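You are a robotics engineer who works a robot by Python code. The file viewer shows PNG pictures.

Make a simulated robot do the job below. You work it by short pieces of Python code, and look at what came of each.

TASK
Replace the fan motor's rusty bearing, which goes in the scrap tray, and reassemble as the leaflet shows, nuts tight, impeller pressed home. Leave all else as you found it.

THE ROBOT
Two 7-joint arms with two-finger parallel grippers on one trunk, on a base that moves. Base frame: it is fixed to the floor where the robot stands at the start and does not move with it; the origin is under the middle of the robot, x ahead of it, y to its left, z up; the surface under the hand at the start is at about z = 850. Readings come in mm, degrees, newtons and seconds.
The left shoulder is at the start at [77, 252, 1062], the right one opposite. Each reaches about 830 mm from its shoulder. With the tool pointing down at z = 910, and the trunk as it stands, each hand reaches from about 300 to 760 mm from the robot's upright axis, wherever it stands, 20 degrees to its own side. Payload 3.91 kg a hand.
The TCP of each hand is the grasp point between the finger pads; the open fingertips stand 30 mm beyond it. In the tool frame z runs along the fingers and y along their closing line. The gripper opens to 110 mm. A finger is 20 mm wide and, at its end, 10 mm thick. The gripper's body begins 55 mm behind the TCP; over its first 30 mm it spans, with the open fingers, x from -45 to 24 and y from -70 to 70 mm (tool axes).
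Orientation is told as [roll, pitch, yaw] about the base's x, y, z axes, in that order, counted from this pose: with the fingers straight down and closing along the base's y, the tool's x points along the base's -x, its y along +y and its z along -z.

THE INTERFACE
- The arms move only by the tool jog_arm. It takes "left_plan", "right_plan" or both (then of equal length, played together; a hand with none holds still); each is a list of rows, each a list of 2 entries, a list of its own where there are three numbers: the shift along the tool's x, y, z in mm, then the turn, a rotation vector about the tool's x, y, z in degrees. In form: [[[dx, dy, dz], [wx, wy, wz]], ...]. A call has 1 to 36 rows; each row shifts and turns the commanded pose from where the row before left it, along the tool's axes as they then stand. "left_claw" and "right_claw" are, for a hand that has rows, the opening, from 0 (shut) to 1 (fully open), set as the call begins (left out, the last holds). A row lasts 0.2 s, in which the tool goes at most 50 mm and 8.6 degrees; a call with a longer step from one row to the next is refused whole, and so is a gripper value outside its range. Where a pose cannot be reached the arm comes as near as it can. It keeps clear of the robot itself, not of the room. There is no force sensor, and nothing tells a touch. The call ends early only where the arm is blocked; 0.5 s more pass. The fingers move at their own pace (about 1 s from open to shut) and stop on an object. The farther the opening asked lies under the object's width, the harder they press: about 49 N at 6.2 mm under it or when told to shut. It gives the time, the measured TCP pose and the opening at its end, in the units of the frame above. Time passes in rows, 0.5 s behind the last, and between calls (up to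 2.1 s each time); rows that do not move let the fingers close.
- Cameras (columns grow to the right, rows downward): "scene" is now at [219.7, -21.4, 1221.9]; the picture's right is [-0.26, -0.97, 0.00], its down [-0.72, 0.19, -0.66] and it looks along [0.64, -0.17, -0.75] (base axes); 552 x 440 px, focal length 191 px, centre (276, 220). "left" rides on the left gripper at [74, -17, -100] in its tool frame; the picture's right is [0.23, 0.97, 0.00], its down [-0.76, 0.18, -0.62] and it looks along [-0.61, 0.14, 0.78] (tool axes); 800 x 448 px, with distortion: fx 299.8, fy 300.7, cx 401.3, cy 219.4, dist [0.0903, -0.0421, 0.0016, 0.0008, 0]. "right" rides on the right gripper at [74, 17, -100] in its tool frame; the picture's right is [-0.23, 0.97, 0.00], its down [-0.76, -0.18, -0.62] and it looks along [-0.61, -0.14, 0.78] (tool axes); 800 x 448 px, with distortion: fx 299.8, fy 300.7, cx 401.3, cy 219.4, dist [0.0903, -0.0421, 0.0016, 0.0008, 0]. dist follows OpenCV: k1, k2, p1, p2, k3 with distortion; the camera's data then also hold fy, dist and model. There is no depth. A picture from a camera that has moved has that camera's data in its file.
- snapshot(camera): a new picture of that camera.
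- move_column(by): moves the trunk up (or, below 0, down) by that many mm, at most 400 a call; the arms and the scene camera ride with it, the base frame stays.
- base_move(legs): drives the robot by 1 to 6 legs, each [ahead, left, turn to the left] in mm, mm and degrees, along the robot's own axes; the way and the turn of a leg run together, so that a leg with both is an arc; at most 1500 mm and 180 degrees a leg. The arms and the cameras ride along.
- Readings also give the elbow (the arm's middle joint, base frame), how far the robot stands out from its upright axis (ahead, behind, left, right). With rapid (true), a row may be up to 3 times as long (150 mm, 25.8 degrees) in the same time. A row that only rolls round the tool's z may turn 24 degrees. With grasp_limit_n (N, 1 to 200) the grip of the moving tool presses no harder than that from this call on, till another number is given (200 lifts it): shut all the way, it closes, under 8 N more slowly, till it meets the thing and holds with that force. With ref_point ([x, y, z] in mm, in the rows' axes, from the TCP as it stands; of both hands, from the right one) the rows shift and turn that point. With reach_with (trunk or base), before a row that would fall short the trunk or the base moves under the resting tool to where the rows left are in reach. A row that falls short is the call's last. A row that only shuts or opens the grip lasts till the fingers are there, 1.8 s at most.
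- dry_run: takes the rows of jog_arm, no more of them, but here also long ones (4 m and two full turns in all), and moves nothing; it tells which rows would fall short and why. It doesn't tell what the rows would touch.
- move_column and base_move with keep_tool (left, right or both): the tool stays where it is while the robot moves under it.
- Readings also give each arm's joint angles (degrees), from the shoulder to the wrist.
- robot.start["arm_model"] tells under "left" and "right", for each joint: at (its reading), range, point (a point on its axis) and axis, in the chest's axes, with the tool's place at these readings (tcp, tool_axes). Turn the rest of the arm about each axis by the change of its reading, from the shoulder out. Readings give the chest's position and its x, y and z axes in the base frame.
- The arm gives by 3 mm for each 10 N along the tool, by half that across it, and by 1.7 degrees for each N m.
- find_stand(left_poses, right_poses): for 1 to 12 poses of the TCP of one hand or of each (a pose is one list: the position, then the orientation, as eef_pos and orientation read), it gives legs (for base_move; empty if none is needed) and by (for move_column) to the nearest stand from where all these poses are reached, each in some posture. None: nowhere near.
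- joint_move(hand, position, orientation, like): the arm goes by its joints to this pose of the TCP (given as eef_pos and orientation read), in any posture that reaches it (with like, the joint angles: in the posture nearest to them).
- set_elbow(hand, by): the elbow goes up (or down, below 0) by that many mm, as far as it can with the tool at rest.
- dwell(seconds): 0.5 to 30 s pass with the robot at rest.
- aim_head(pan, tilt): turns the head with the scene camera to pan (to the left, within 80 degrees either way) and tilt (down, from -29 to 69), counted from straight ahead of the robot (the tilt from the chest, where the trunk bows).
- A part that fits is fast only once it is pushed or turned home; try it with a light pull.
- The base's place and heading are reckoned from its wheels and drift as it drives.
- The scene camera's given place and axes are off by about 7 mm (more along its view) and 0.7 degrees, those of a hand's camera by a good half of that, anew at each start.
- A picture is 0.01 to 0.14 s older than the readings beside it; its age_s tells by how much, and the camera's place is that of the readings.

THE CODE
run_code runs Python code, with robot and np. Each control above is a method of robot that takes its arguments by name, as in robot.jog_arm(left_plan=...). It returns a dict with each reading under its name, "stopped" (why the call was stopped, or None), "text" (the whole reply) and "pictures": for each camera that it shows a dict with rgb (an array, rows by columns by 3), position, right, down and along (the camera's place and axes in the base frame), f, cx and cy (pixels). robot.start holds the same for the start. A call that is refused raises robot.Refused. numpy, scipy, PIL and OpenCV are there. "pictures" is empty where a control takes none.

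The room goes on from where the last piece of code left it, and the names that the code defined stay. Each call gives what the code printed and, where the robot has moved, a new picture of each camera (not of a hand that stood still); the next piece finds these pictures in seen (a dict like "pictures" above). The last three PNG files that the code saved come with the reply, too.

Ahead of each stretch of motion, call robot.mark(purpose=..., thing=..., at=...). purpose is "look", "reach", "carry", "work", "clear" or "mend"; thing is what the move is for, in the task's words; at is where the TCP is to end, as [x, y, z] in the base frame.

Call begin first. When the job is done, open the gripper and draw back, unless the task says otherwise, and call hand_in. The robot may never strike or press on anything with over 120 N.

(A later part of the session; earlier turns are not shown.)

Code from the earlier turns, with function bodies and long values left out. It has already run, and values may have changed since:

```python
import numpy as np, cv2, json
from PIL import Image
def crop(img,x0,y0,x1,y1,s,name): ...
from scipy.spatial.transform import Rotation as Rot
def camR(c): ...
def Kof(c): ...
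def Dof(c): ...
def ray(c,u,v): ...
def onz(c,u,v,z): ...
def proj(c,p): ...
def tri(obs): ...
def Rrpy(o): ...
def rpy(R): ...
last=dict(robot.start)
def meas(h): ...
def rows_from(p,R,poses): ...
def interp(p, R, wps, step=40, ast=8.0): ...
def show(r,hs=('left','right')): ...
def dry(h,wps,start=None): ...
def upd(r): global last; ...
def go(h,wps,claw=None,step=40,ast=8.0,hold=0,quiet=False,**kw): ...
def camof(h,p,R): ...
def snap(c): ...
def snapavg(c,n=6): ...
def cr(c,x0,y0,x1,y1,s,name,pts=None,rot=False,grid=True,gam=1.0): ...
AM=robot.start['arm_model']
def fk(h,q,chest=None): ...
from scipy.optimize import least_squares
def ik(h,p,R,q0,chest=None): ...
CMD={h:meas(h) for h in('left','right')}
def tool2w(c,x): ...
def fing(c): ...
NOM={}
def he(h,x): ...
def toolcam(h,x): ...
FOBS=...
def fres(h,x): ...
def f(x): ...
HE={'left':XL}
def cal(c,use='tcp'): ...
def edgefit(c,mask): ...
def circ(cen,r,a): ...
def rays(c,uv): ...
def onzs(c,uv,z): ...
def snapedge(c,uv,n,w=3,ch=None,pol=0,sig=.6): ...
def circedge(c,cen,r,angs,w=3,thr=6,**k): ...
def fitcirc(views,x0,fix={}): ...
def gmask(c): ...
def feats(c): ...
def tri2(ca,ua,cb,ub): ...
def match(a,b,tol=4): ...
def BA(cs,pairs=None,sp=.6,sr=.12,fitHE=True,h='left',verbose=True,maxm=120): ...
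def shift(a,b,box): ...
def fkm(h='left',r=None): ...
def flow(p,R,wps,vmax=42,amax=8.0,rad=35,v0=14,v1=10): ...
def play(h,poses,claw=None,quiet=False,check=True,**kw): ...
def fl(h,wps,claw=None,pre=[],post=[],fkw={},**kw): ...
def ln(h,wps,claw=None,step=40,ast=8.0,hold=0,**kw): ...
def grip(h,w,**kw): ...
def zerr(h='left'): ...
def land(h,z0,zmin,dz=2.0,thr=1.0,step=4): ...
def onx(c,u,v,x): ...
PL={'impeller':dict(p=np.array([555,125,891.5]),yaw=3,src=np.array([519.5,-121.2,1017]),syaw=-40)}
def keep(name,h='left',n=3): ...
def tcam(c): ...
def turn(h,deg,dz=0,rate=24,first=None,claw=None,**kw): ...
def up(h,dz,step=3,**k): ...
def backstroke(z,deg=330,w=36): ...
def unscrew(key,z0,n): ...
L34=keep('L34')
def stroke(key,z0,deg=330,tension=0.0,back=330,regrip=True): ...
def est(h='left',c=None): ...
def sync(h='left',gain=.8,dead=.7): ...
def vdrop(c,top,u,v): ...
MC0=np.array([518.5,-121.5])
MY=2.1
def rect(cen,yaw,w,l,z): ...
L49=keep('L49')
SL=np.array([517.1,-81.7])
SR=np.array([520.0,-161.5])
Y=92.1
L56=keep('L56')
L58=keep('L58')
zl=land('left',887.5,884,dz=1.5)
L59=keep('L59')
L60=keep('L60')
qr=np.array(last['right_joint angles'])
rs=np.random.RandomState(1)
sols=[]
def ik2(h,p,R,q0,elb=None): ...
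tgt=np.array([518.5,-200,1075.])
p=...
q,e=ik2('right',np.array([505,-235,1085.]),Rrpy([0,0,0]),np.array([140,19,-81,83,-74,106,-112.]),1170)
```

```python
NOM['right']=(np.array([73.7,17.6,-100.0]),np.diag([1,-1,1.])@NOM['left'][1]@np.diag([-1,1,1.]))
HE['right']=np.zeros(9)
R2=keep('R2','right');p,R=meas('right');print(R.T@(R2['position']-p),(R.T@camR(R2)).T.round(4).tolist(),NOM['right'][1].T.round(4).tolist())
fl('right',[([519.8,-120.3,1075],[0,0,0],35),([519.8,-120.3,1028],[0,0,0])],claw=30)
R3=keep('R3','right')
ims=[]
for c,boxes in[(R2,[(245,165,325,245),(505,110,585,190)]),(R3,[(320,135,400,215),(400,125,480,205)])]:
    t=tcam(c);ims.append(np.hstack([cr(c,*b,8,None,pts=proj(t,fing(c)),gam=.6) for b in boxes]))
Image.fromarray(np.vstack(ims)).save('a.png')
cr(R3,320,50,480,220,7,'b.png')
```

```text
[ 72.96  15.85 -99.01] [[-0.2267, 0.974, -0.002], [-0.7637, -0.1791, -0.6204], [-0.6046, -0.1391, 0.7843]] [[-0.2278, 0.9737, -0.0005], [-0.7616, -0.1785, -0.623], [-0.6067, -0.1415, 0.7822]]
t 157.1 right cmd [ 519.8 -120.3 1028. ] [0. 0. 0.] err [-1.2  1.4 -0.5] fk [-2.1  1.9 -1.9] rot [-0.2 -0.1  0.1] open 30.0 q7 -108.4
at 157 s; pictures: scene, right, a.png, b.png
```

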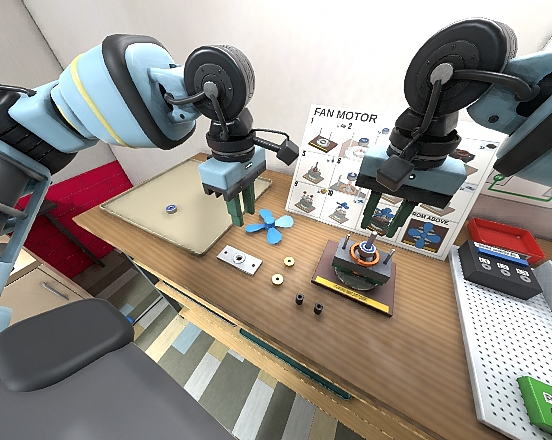

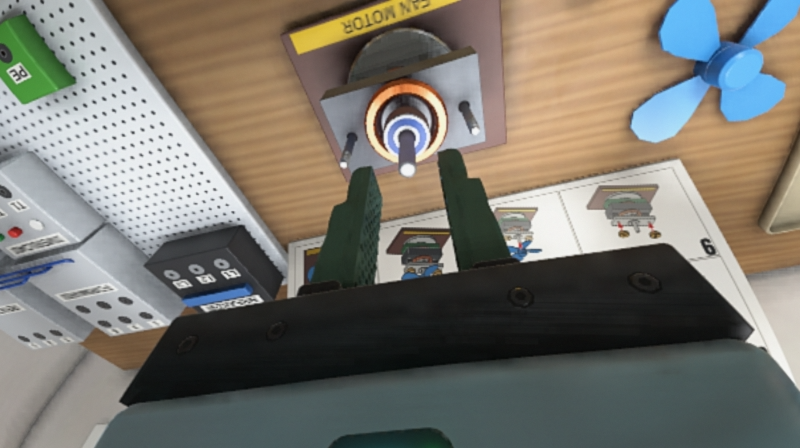

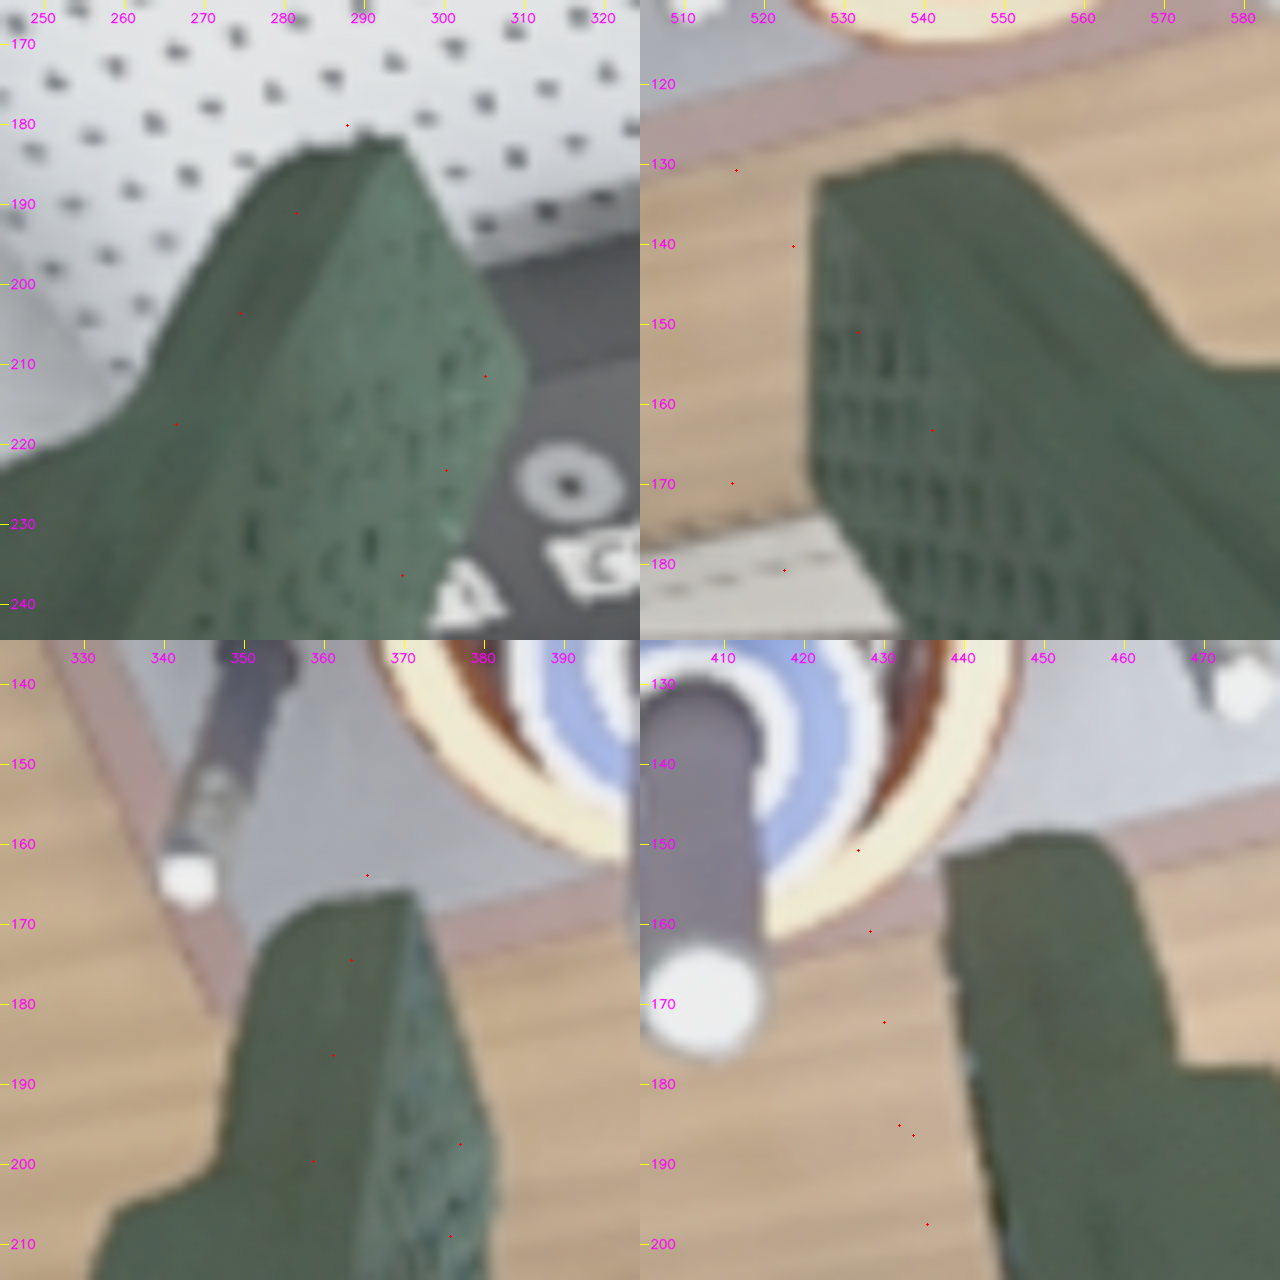

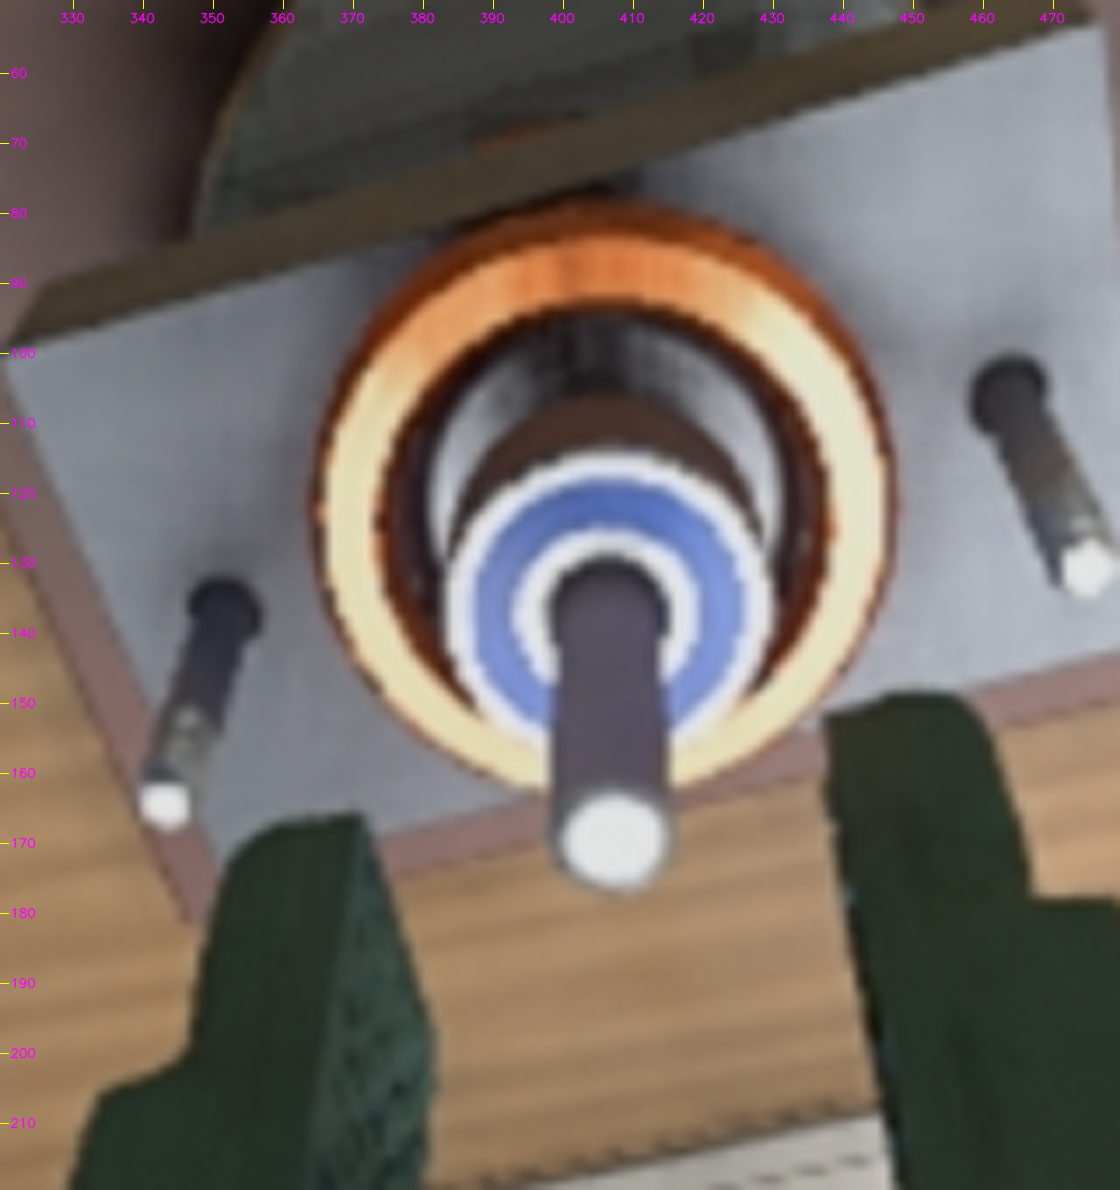

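```python
FOBS['right']=[(110.2,-1,1,294.7,181.3),(110.2,-1,-1,311,210.7),(110.2,1,1,526.3,131.8),(110.2,1,-1,525.3,170),(30,-1,1,371,165.7),(30,-1,-1,381.7,197),(30,1,1,437.3,151.7)]
print(tri([(cal(L49),397.3,164.5),(cal(L34),550.3,71.3)]) if False else '')
PTS=[([*SL,961],(475,130.8)),([*SR,961],(343.2,164.5)),([*SL,919.8],(464,106)),([*SR,919.8],(351.5,137.3)),([488.2,-71.6,919.8],(477,53)),([492.4,-173.5,919.8],(320.3,100))]
def f(x):
    t,Rc=he('right',x);p,R=R3['tcp'];p=p+x[9:12];R=Rot.from_rotvec(x[12:15],degrees=True).as_matrix()@R
    c=dict(R3);c['position']=p+R@t;c['right'],c['down'],c['along']=(R@Rc).T
    e=np.concatenate([proj(c,a)-b for a,b in PTS])
    f.e=e;f.c=c
    return np.r_[fres('right',x)/.4,x[:3]/2.5,x[3:6]/.3,(x[6:9]-HE['left'][6:9])/.15,e/.6,(x[9:12]-[-2.5,0,-1.5])/1.5,x[12:]/.2]
s=least_squares(f,np.zeros(15));print(s.x,fres('right',s.x),f.e);HE['right']=s.x[:9];f(s.x)
print('shaft top',onz(f.c,407.3,169.7,986),'bearing',onz(f.c,406.5,136.3,948))
t=tcam(R3);d=s.x[11]
print('tool frame',onz(t,407.3,169.7,1028+d-986),onz(t,406.5,136.3,1028+d-948))
```

```text
[ 1.34 -2.8  -0.73 -0.09 -0.2  -0.23 -0.42 -0.41  0.86 -2.69 -0.55 -3.51
  0.01  0.   -0.  ] [-0.07 -0.17 -0.42  0.29  0.28  0.29 -0.06 -0.47  0.65 -0.28  0.46  0.36
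 -0.86  0.04] [ 0.21  0.07 -0.26 -0.16 -0.09  0.07  0.3  -0.94 -0.32  0.09  0.13  0.64]
shaft top [ 518.57 -121.3   986.  ] bearing [ 516.76 -121.    948.  ]
tool frame [-1.46 -0.46 38.49] [ 0.35 -0.16 76.49]
at 157 s; pictures: none, as the robot has not moved
```

```python
cR3=dict(f.c);c49=cal(L49)
print('bearing',tri([(cR3,406.5,136.3),(c49,416.7,72.7)]),'top',tri([(cR3,407.3,169.7),(c49,419.3,102.5)]))
RG=np.array([520.9,-120.7,992.5])
ln('right',[(RG,[0,0,0])],step=13,claw=26)
R4=keep('R4','right');grip('right',0);R5=keep('R5','right')
robot.mark(purpose="carry",thing="rotor",at=[520.9,-120.7,1100])
up('right',16,step=4);R6=keep('R6','right')
S20=snapavg('scene')
Image.fromarray(np.hstack([cr(q,330,80,490,250,3,None,gam=.8) for q in(R4,R5,R6)])).save('a.png')
cr(S20,320,205,420,305,10,'b.png',gam=.8)
```

```text
bearing (array([ 518.3 , -121.41,  944.2 ]), [array([-0.2, -0.1]), array([-0.2,  0.2])]) top (array([ 518.8 , -121.32,  985.6 ]), [array([0., 0.]), array([ 0.1, -0.1])])
t 158.2 right cmd [ 520.9 -120.7  992.5] [0. 0. 0.] err [-0.1  1.2 -0.2] fk [-0.3  0.7 -0.4] rot [-0.2 -0.2  0.1] open 26.2 q7 -107.7 
t 158.7 right cmd [ 520.9 -120.7  992.5] [0. 0. 0.] err [-0.1  1.2 -0.3] fk [-0.3  0.7 -0.4] rot [-0.1 -0.2  0.1] open 8.9 q7 -107.7 
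t 160.0 right cmd [ 520.9 -120.7 1008.5] [0. 0. 0.] err [-0.9 -0.9  0.1] fk [-0.7  0.1 -0.6] rot [-0.1 -0.2  0.1] open 8.8 q7 -108.1
at 160 s; pictures: scene, right, a.png, b.png
```

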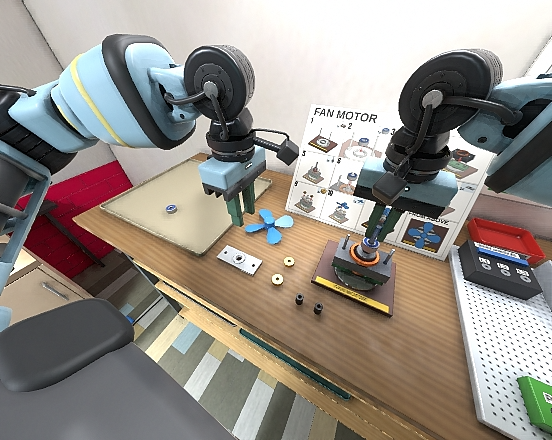

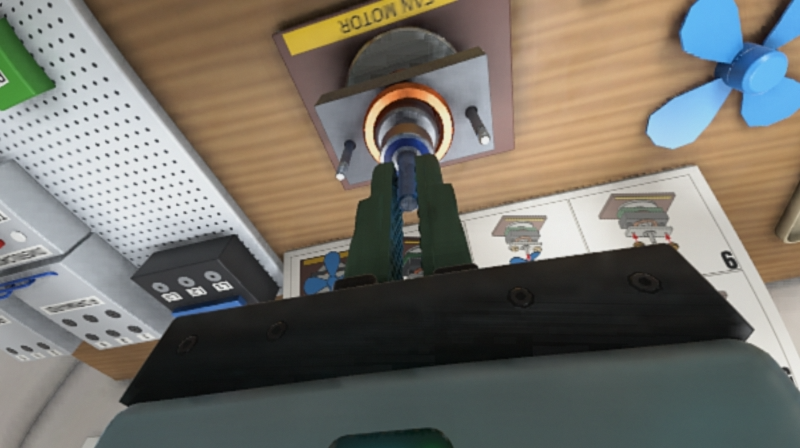

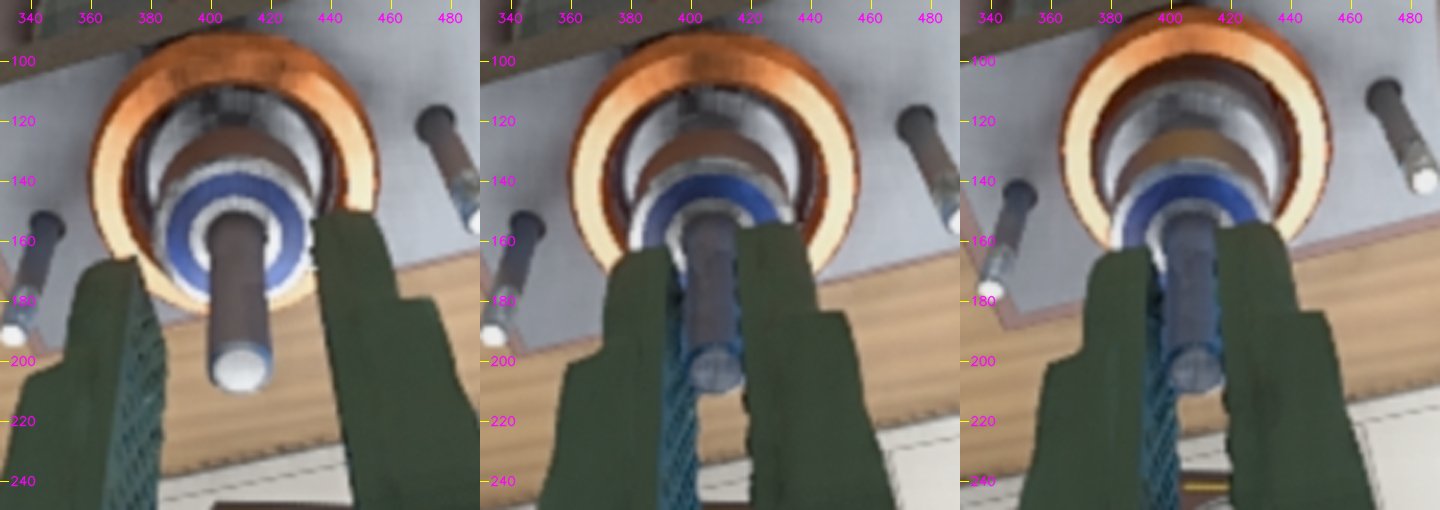

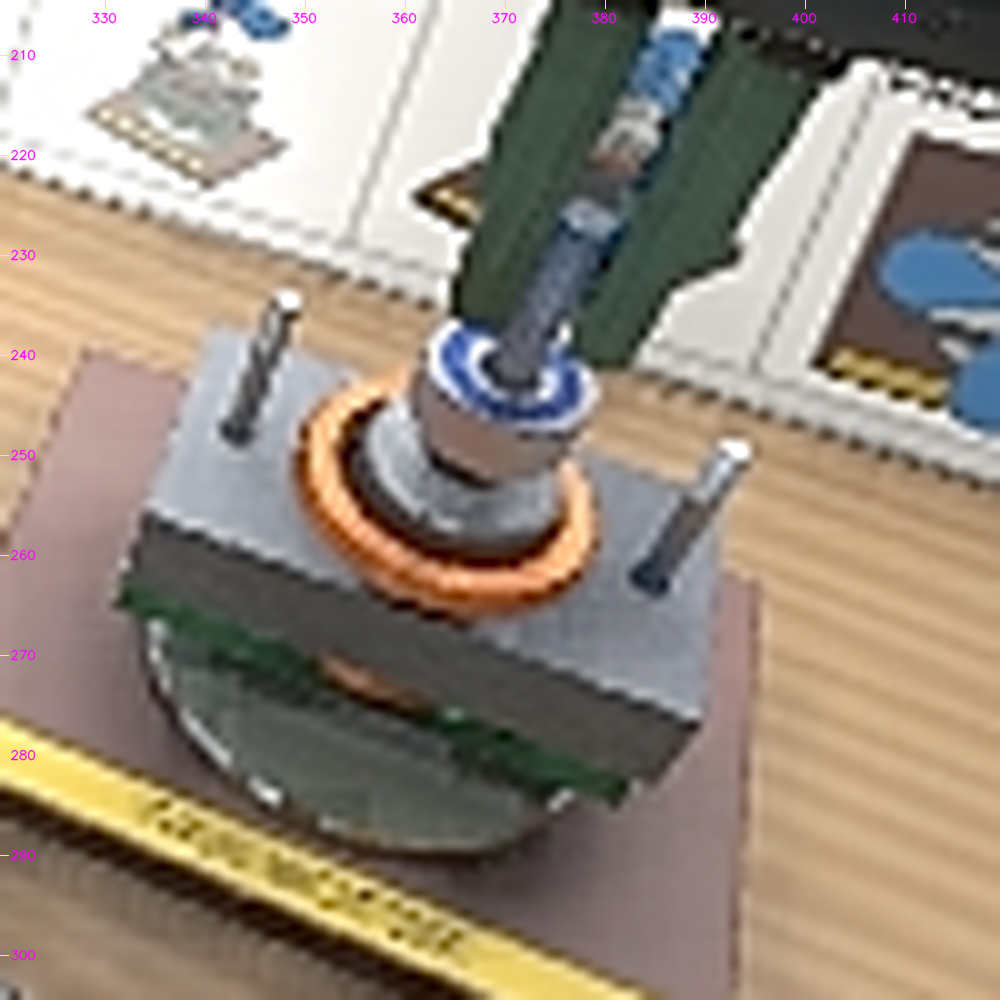

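```python
up('right',30,step=8);R7=keep('R7','right')
up('right',36,step=12);R8=keep('R8','right');S21=snapavg('scene')
robot.mark(purpose="carry",thing="rotor",at=[500,-470,1110])
fl('right',[([520.9,-120.7,1112],[0,0,0],12),([500,-470,1110],[0,0,-10])])
R9=keep('R9','right')
cr(S21,320,170,430,305,8,'a.png',gam=.8)
Image.fromarray(np.hstack([cr(q,330,40,490,230,3,None,gam=.8) for q in(R7,R8,R9)])).save('b.png')
```

```text
t 161.2 right cmd [ 520.9 -120.7 1038.5] [0. 0. 0.] err [-1.8  0.   1.4] fk [-1.7  0.6  0.4] rot [-0.2 -0.1  0.1] open 8.8 q7 -109.3 
t 162.3 right cmd [ 520.9 -120.7 1074.5] [0. 0. 0.] err [-0.3  1.4  2.3] fk [-0.   0.3  0.2] rot [-0.1 -0.2  0.1] open 8.8 q7 -111.2 
t 165.1 right cmd [ 500. -470. 1110.] [  0.   0. -10.] err [-0.7 -1.6  0.7] fk [-0.2  0.1  2.2] rot [0.2 0.1 0.1] open 8.8 q7 -128.7
at 165 s; pictures: scene, right, a.png, b.png
```

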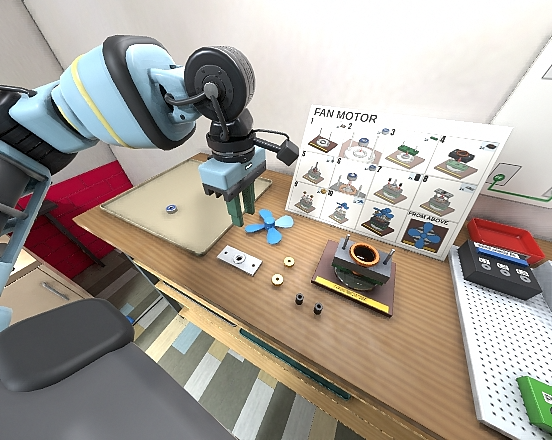

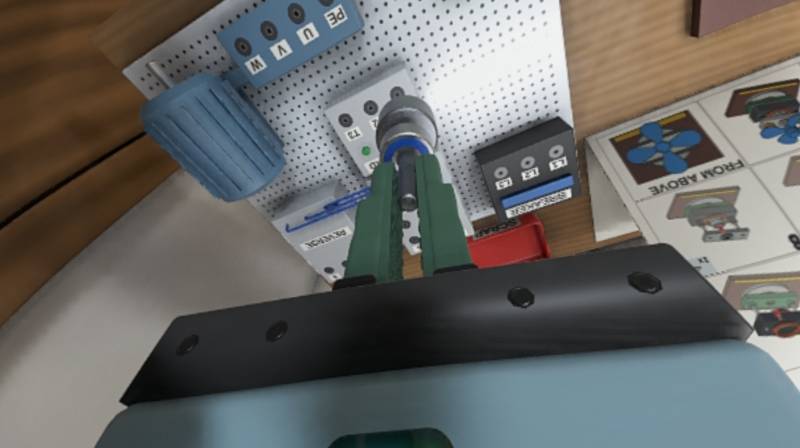

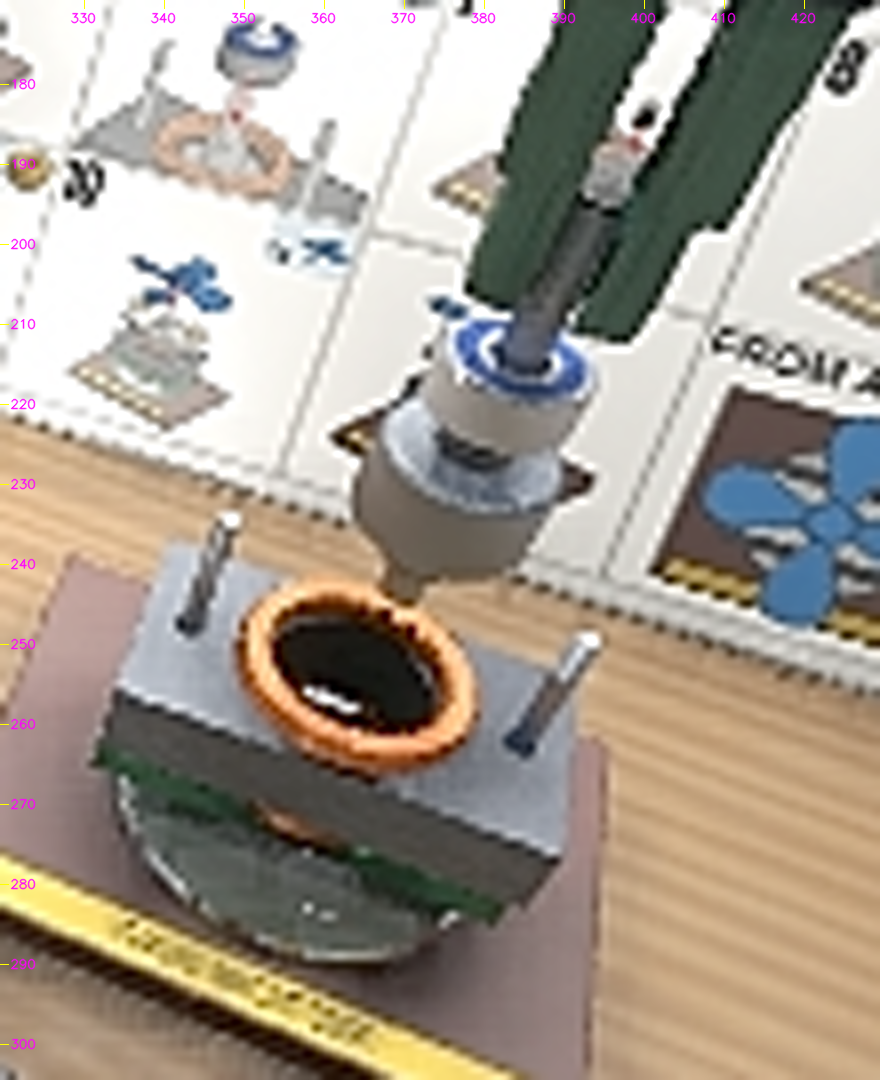

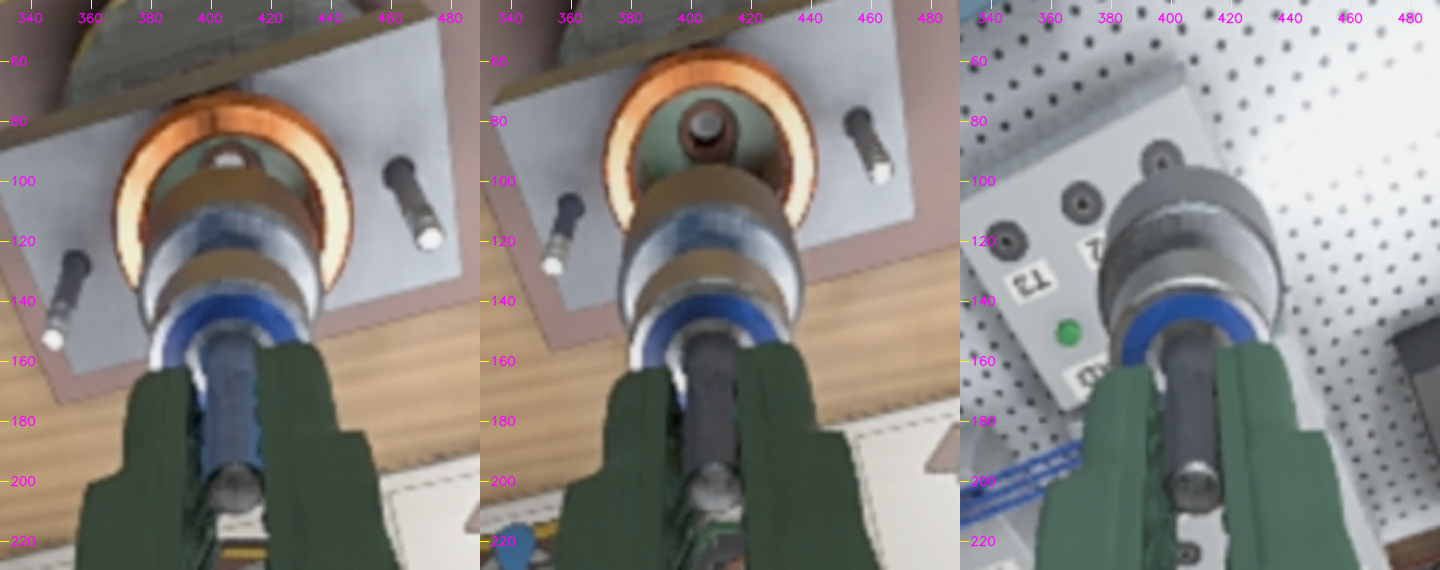

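```python
robot.mark(purpose="reach",thing="stator",at=[518.5,-121.6,932])
fl('left',[([518.5,-121.6,1020],[0,0,Y],35),([518.5,-121.6,975],[0,0,Y])],claw=74)
sync()
L61=keep('L61');c61=cal(L61)
cr(L61,300,10,500,240,5.5,'a.png',pts=proj(c61,np.vstack([rect(MC0,MY,56.5,102,919.8),circ([*SL,961],2,np.arange(0,360,40)),circ([*SR,961],2,np.arange(0,360,40))])))
```

```text
t 167.3 left cmd [ 518.5 -121.6  975. ] [ 0.   0.  92.1] err [1.7 2.2 0.3] fk [1.4 1.1 0.6] rot [ 0.  -0.2  0.2] open 73.7 q7 -15.3 
sync [-0.5  0.2 -1.1] -> [ 0.   0.  -0.9]
at 167 s; pictures: scene, left, a.png
```

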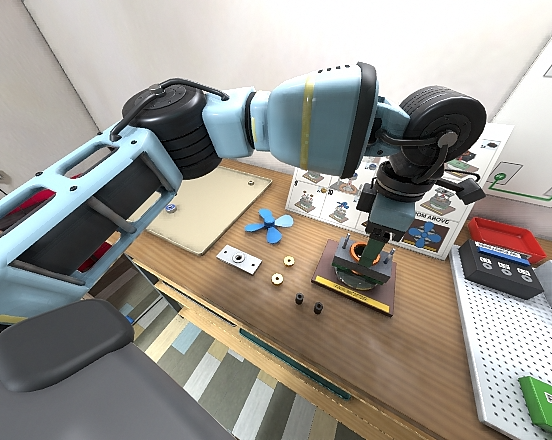

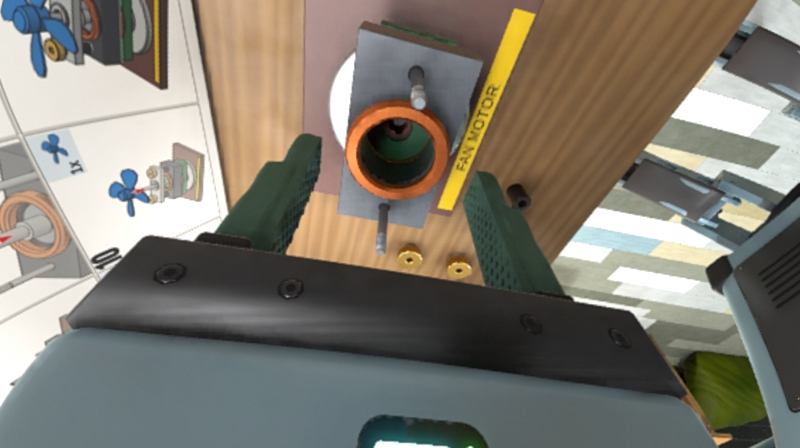

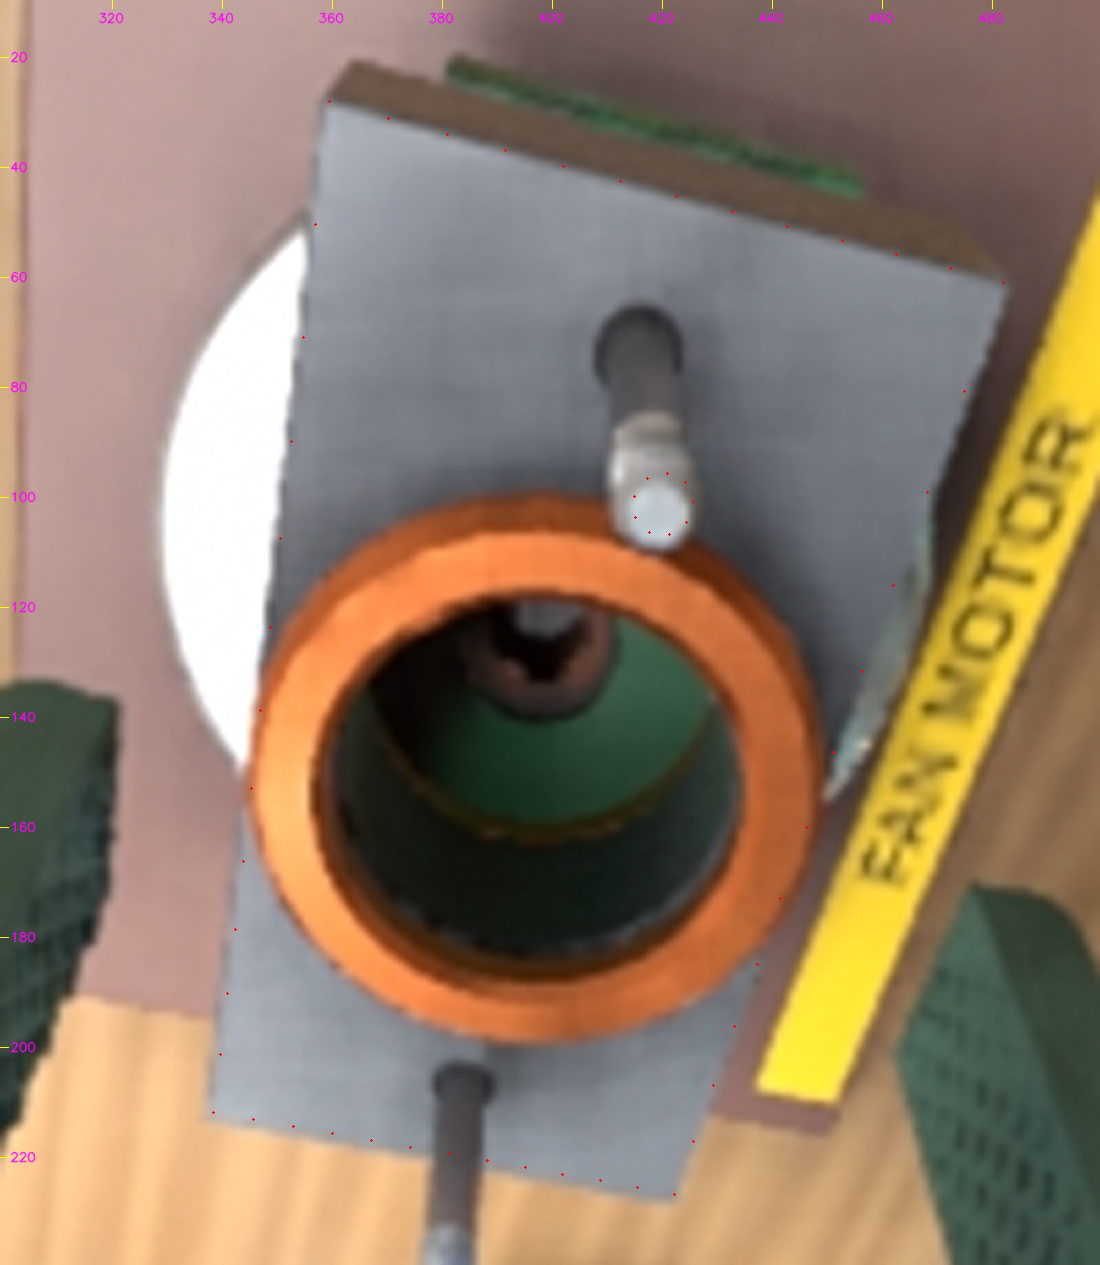

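```python
ST=np.array([518.5,-121.4,932.])
ln('left',[(ST,[0,0,Y])],step=15,claw=70)
L62=keep('L62');grip('left',0);L63=keep('L63')
robot.mark(purpose="carry",thing="stator",at=[518.5,-121.4,1010])
up('left',15,step=4);L64=keep('L64');S22=snapavg('scene')
Image.fromarray(np.hstack([cr(q,310,20,510,260,3.5,None,gam=.8) for q in(L63,L64)])).save('a.png')
cr(S22,310,205,420,320,9,'b.png',gam=.8)
```

```text
t 168.3 left cmd [ 518.5 -121.4  932. ] [ 0.   0.  92.1] err [2.4 0.9 3.1] fk [1.7 1.2 3.5] rot [ 0.  -0.3  0.3] open 69.8 q7 -14.4 
t 169.2 left cmd [ 518.5 -121.4  932. ] [ 0.   0.  92.1] err [2.3 0.9 2.8] fk [1.5 1.2 2.8] rot [ 0.1 -0.2  0.2] open 57.5 q7 -14.4 
t 170.4 left cmd [ 518.5 -121.4  947. ] [ 0.   0.  92.1] err [2.3 1.1 1.6] fk [1.4 0.4 3. ] rot [ 0.1 -0.1  0.2] open 57.5 q7 -14.7
at 170 s; pictures: scene, left, a.png, b.png
```

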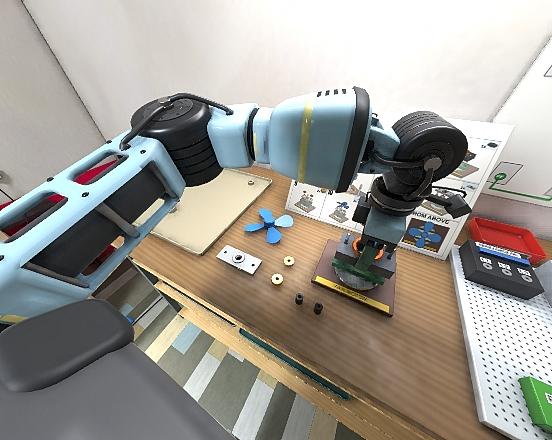

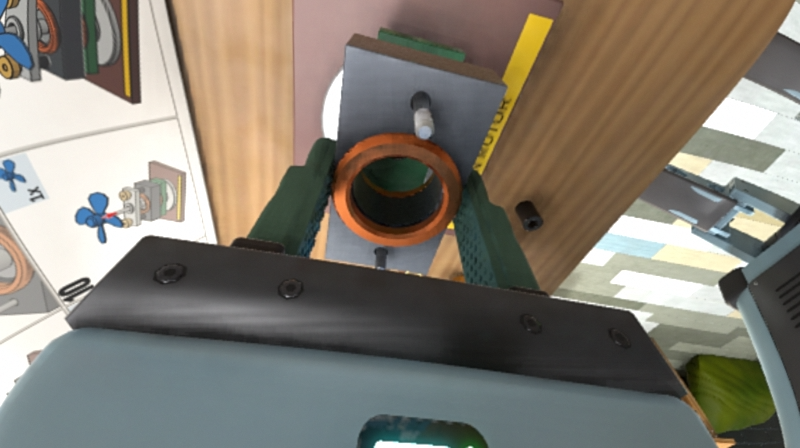

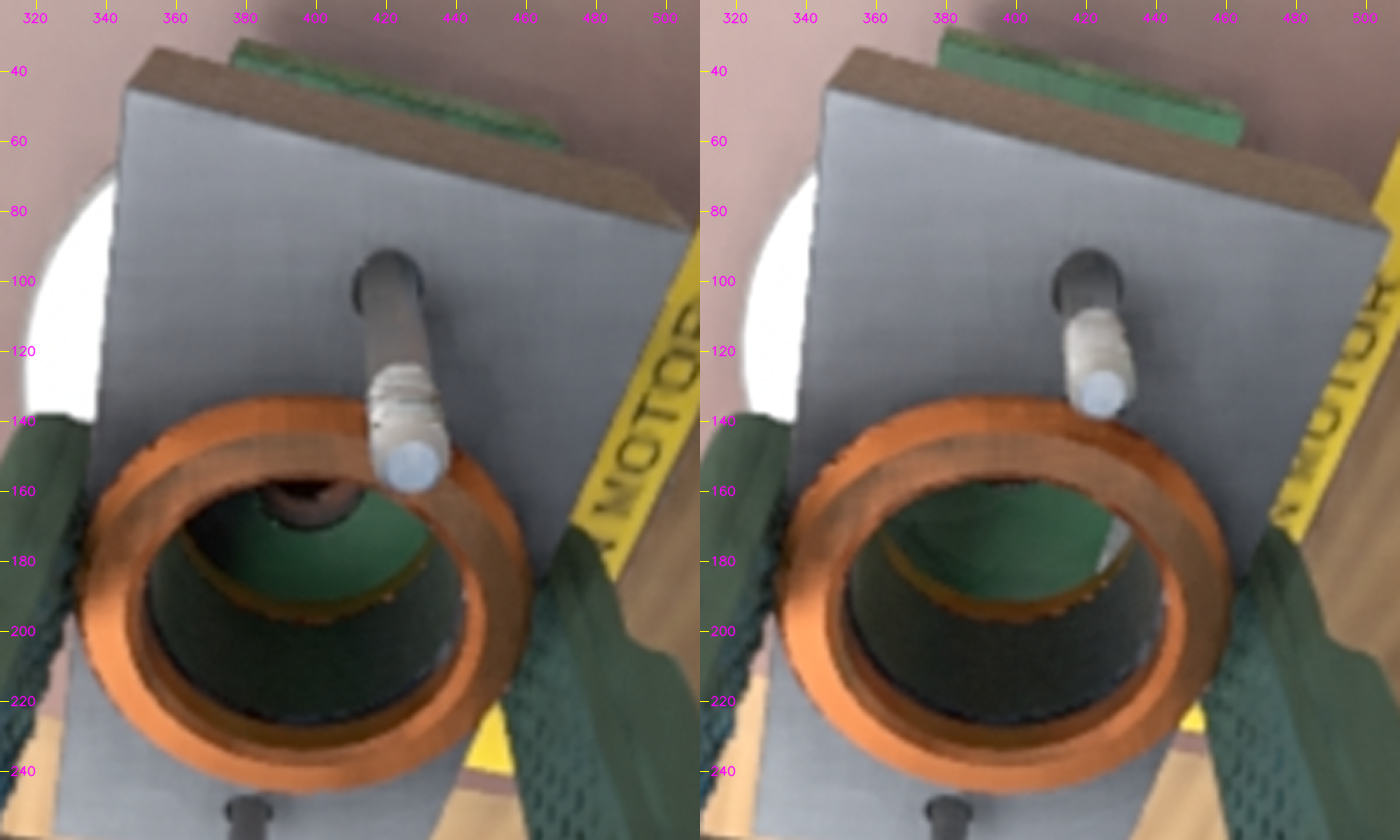

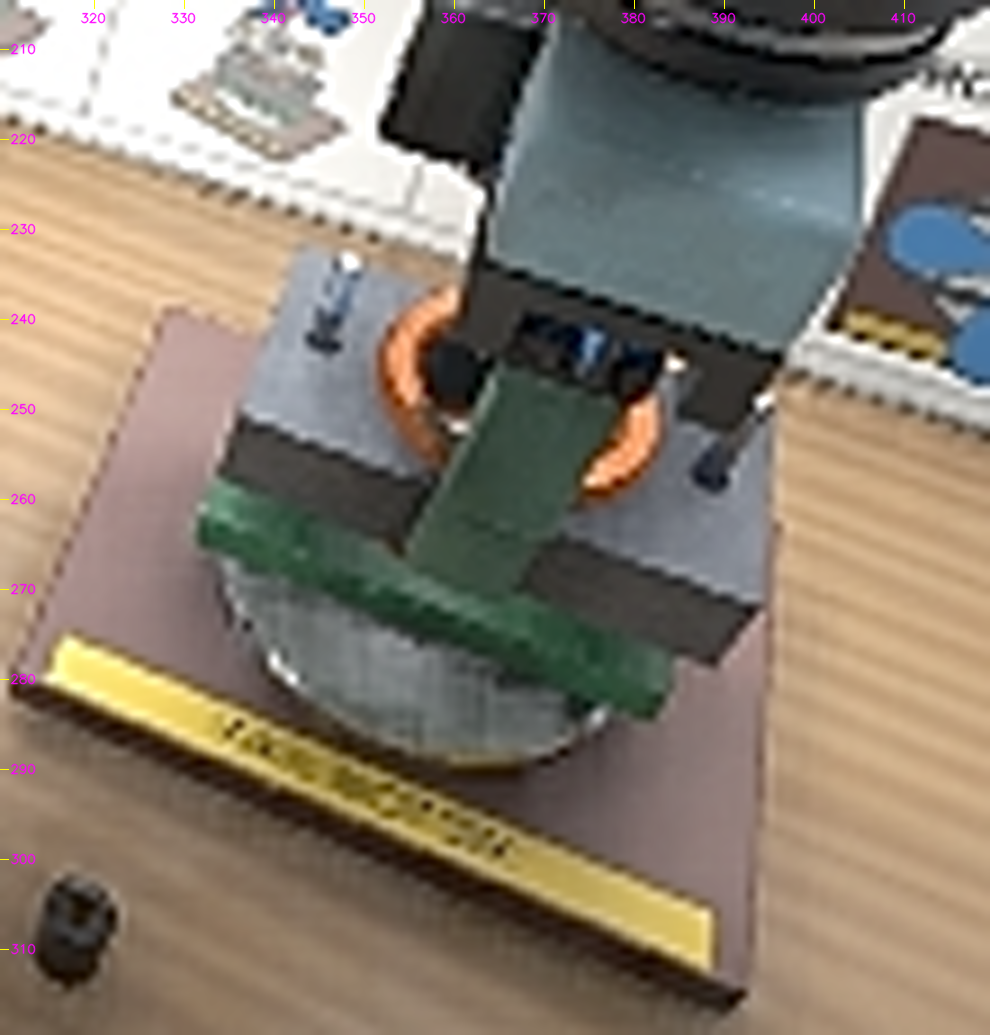

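```python
up('left',55,step=9);L65=keep('L65');S23=snapavg('scene')
robot.mark(purpose="carry",thing="stator",at=[392,-165,894])
fl('left',[([518.5,-121.4,1016],[0,0,Y],10),([392,-165,1012],[0,0,Y],50),([392,-165,902],[0,0,Y])],fkw=dict(vmax=32))
sync()
zl=land('left',895,886,dz=2)
L66=keep('L66');print(shift(L64,L66,(340,130,460,245)))
cr(L65,310,20,510,260,4,'a.png',gam=.8)
```

```text
t 172.3 left cmd [ 518.5 -121.4 1002. ] [ 0.   0.  92.1] err [2.1 1.8 2.2] fk [2.1 3.3 2.1] rot [ 0.1 -0.1  0.2] open 57.5 q7 -16.2 
t 174.6 left cmd [ 392. -165.  902.] [ 0.   0.  92.1] err [3.8 0.3 1.9] fk [2.  0.8 0.7] rot [ 0.1 -0.1  0.2] open 57.5 q7 9.8 
sync [ 1.8 -0.8  0.3] -> [ 1.4 -0.7  0. ]
t 175.3 left cmd [ 393.4 -165.7  895. ] [ 0.   0.  92.1] err [0.8 1.8 2.1] fk [0.2 1.1 1.3] rot [ 0.1 -0.1  0.2] open 57.5 q7 10.0 
t 175.8 left cmd [ 393.4 -165.7  893. ] [ 0.   0.  92.1] err [1.7 1.3 1.8] fk [1.  1.5 1.1] rot [ 0.  -0.1  0.3] open 57.5 q7 10.0 
t 176.3 left cmd [ 393.4 -165.7  891. ] [ 0.   0.  92.1] err [1.4 1.6 3.4] fk [1.  1.9 3.2] rot [ 0.  -0.2  0.2] open 57.5 q7 10.0 
landed 893.2320957378372
(array([-0.2 , -0.06]), 0.88)
at 176 s; pictures: scene, left, a.png
```

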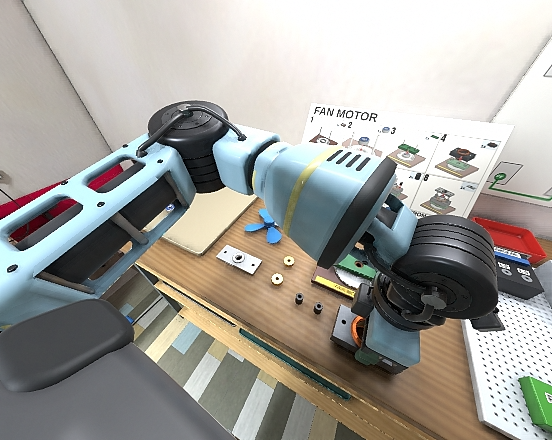

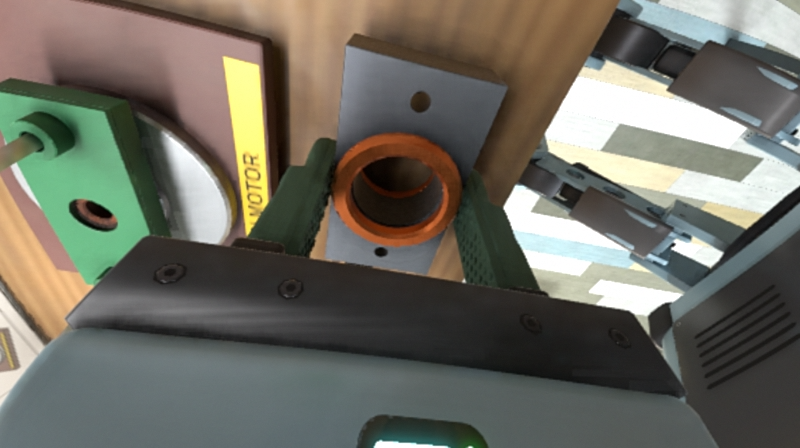

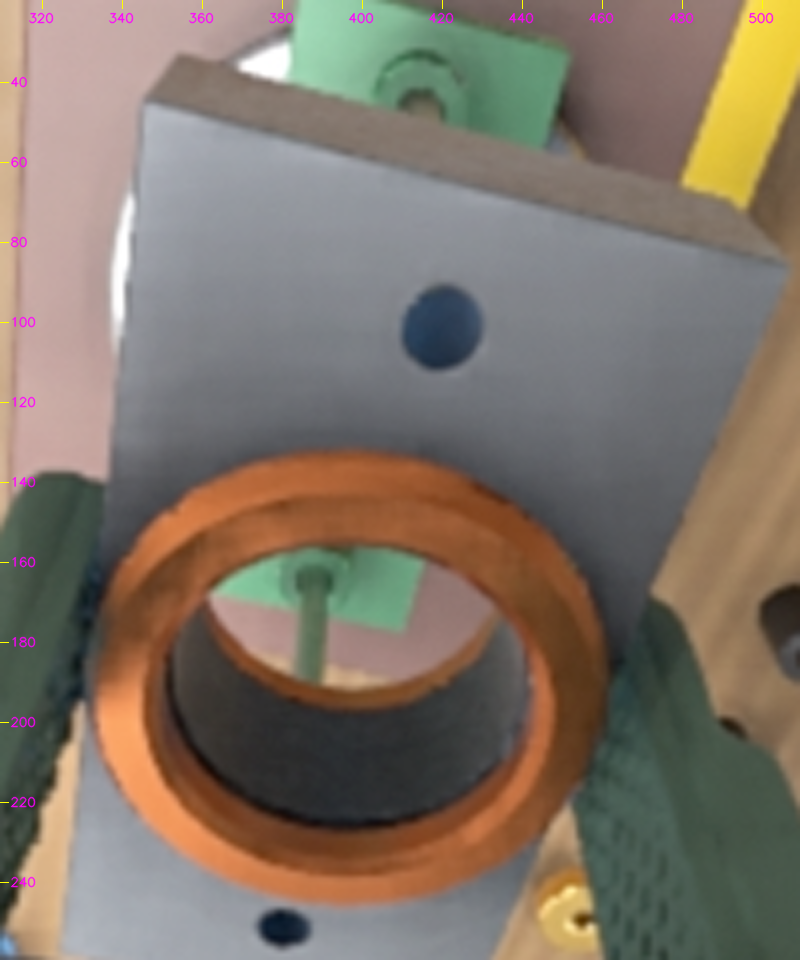

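```python
p=CMD['left'][0].copy();p[2]=892.8
PL['stator']=dict(p=p,yaw=Y,src=ST+[0,0,1.5])
robot.mark(purpose="clear",thing="stator",at=[393,-166,940])
ln('left',[(p,[0,0,Y])],claw=72,hold=1,check=False)
L67=keep('L67');print(shift(L66,L67,(345,130,455,245)))
robot.mark(purpose="reach",thing="green plate",at=[518.5,-121.6,911])
fl('left',[([p[0],p[1],1005],[0,0,Y],45),([518.5,-121.6,1005],[0,0,Y],25),([518.5,-121.6,950],[0,0,Y])])
sync()
L68=keep('L68');c68=cal(L68)
cr(L68,300,10,500,240,5.5,'a.png',pts=proj(c68,np.vstack([rect(MC0,MY,41,102,888),circ([*SL,961],2,np.arange(0,360,40)),circ([*SR,961],2,np.arange(0,360,40))])))
cr(L67,0,50,260,300,5,'b.png',gam=.8)
```

```text
t 176.8 left cmd [ 393.4 -165.7  892.8] [ 0.   0.  92.1] err [0.4 3.3 2.9] fk [0.1 2.4 0.1] rot [-0.1 -0.2  0.2] open 72.7 q7 10.0 
(array([-0.08, -2.  ]), 0.97)
t 179.1 left cmd [ 518.5 -121.6  950. ] [ 0.   0.  92.1] err [2.4 2.5 1.9] fk [1.3 1.3 2.6] rot [ 0.  -0.2  0.2] open 72.7 q7 -15.1 
sync [0.7 0.9 0.8] -> [0.  0.7 0.6]
at 179 s; pictures: scene, left, a.png, b.png
```

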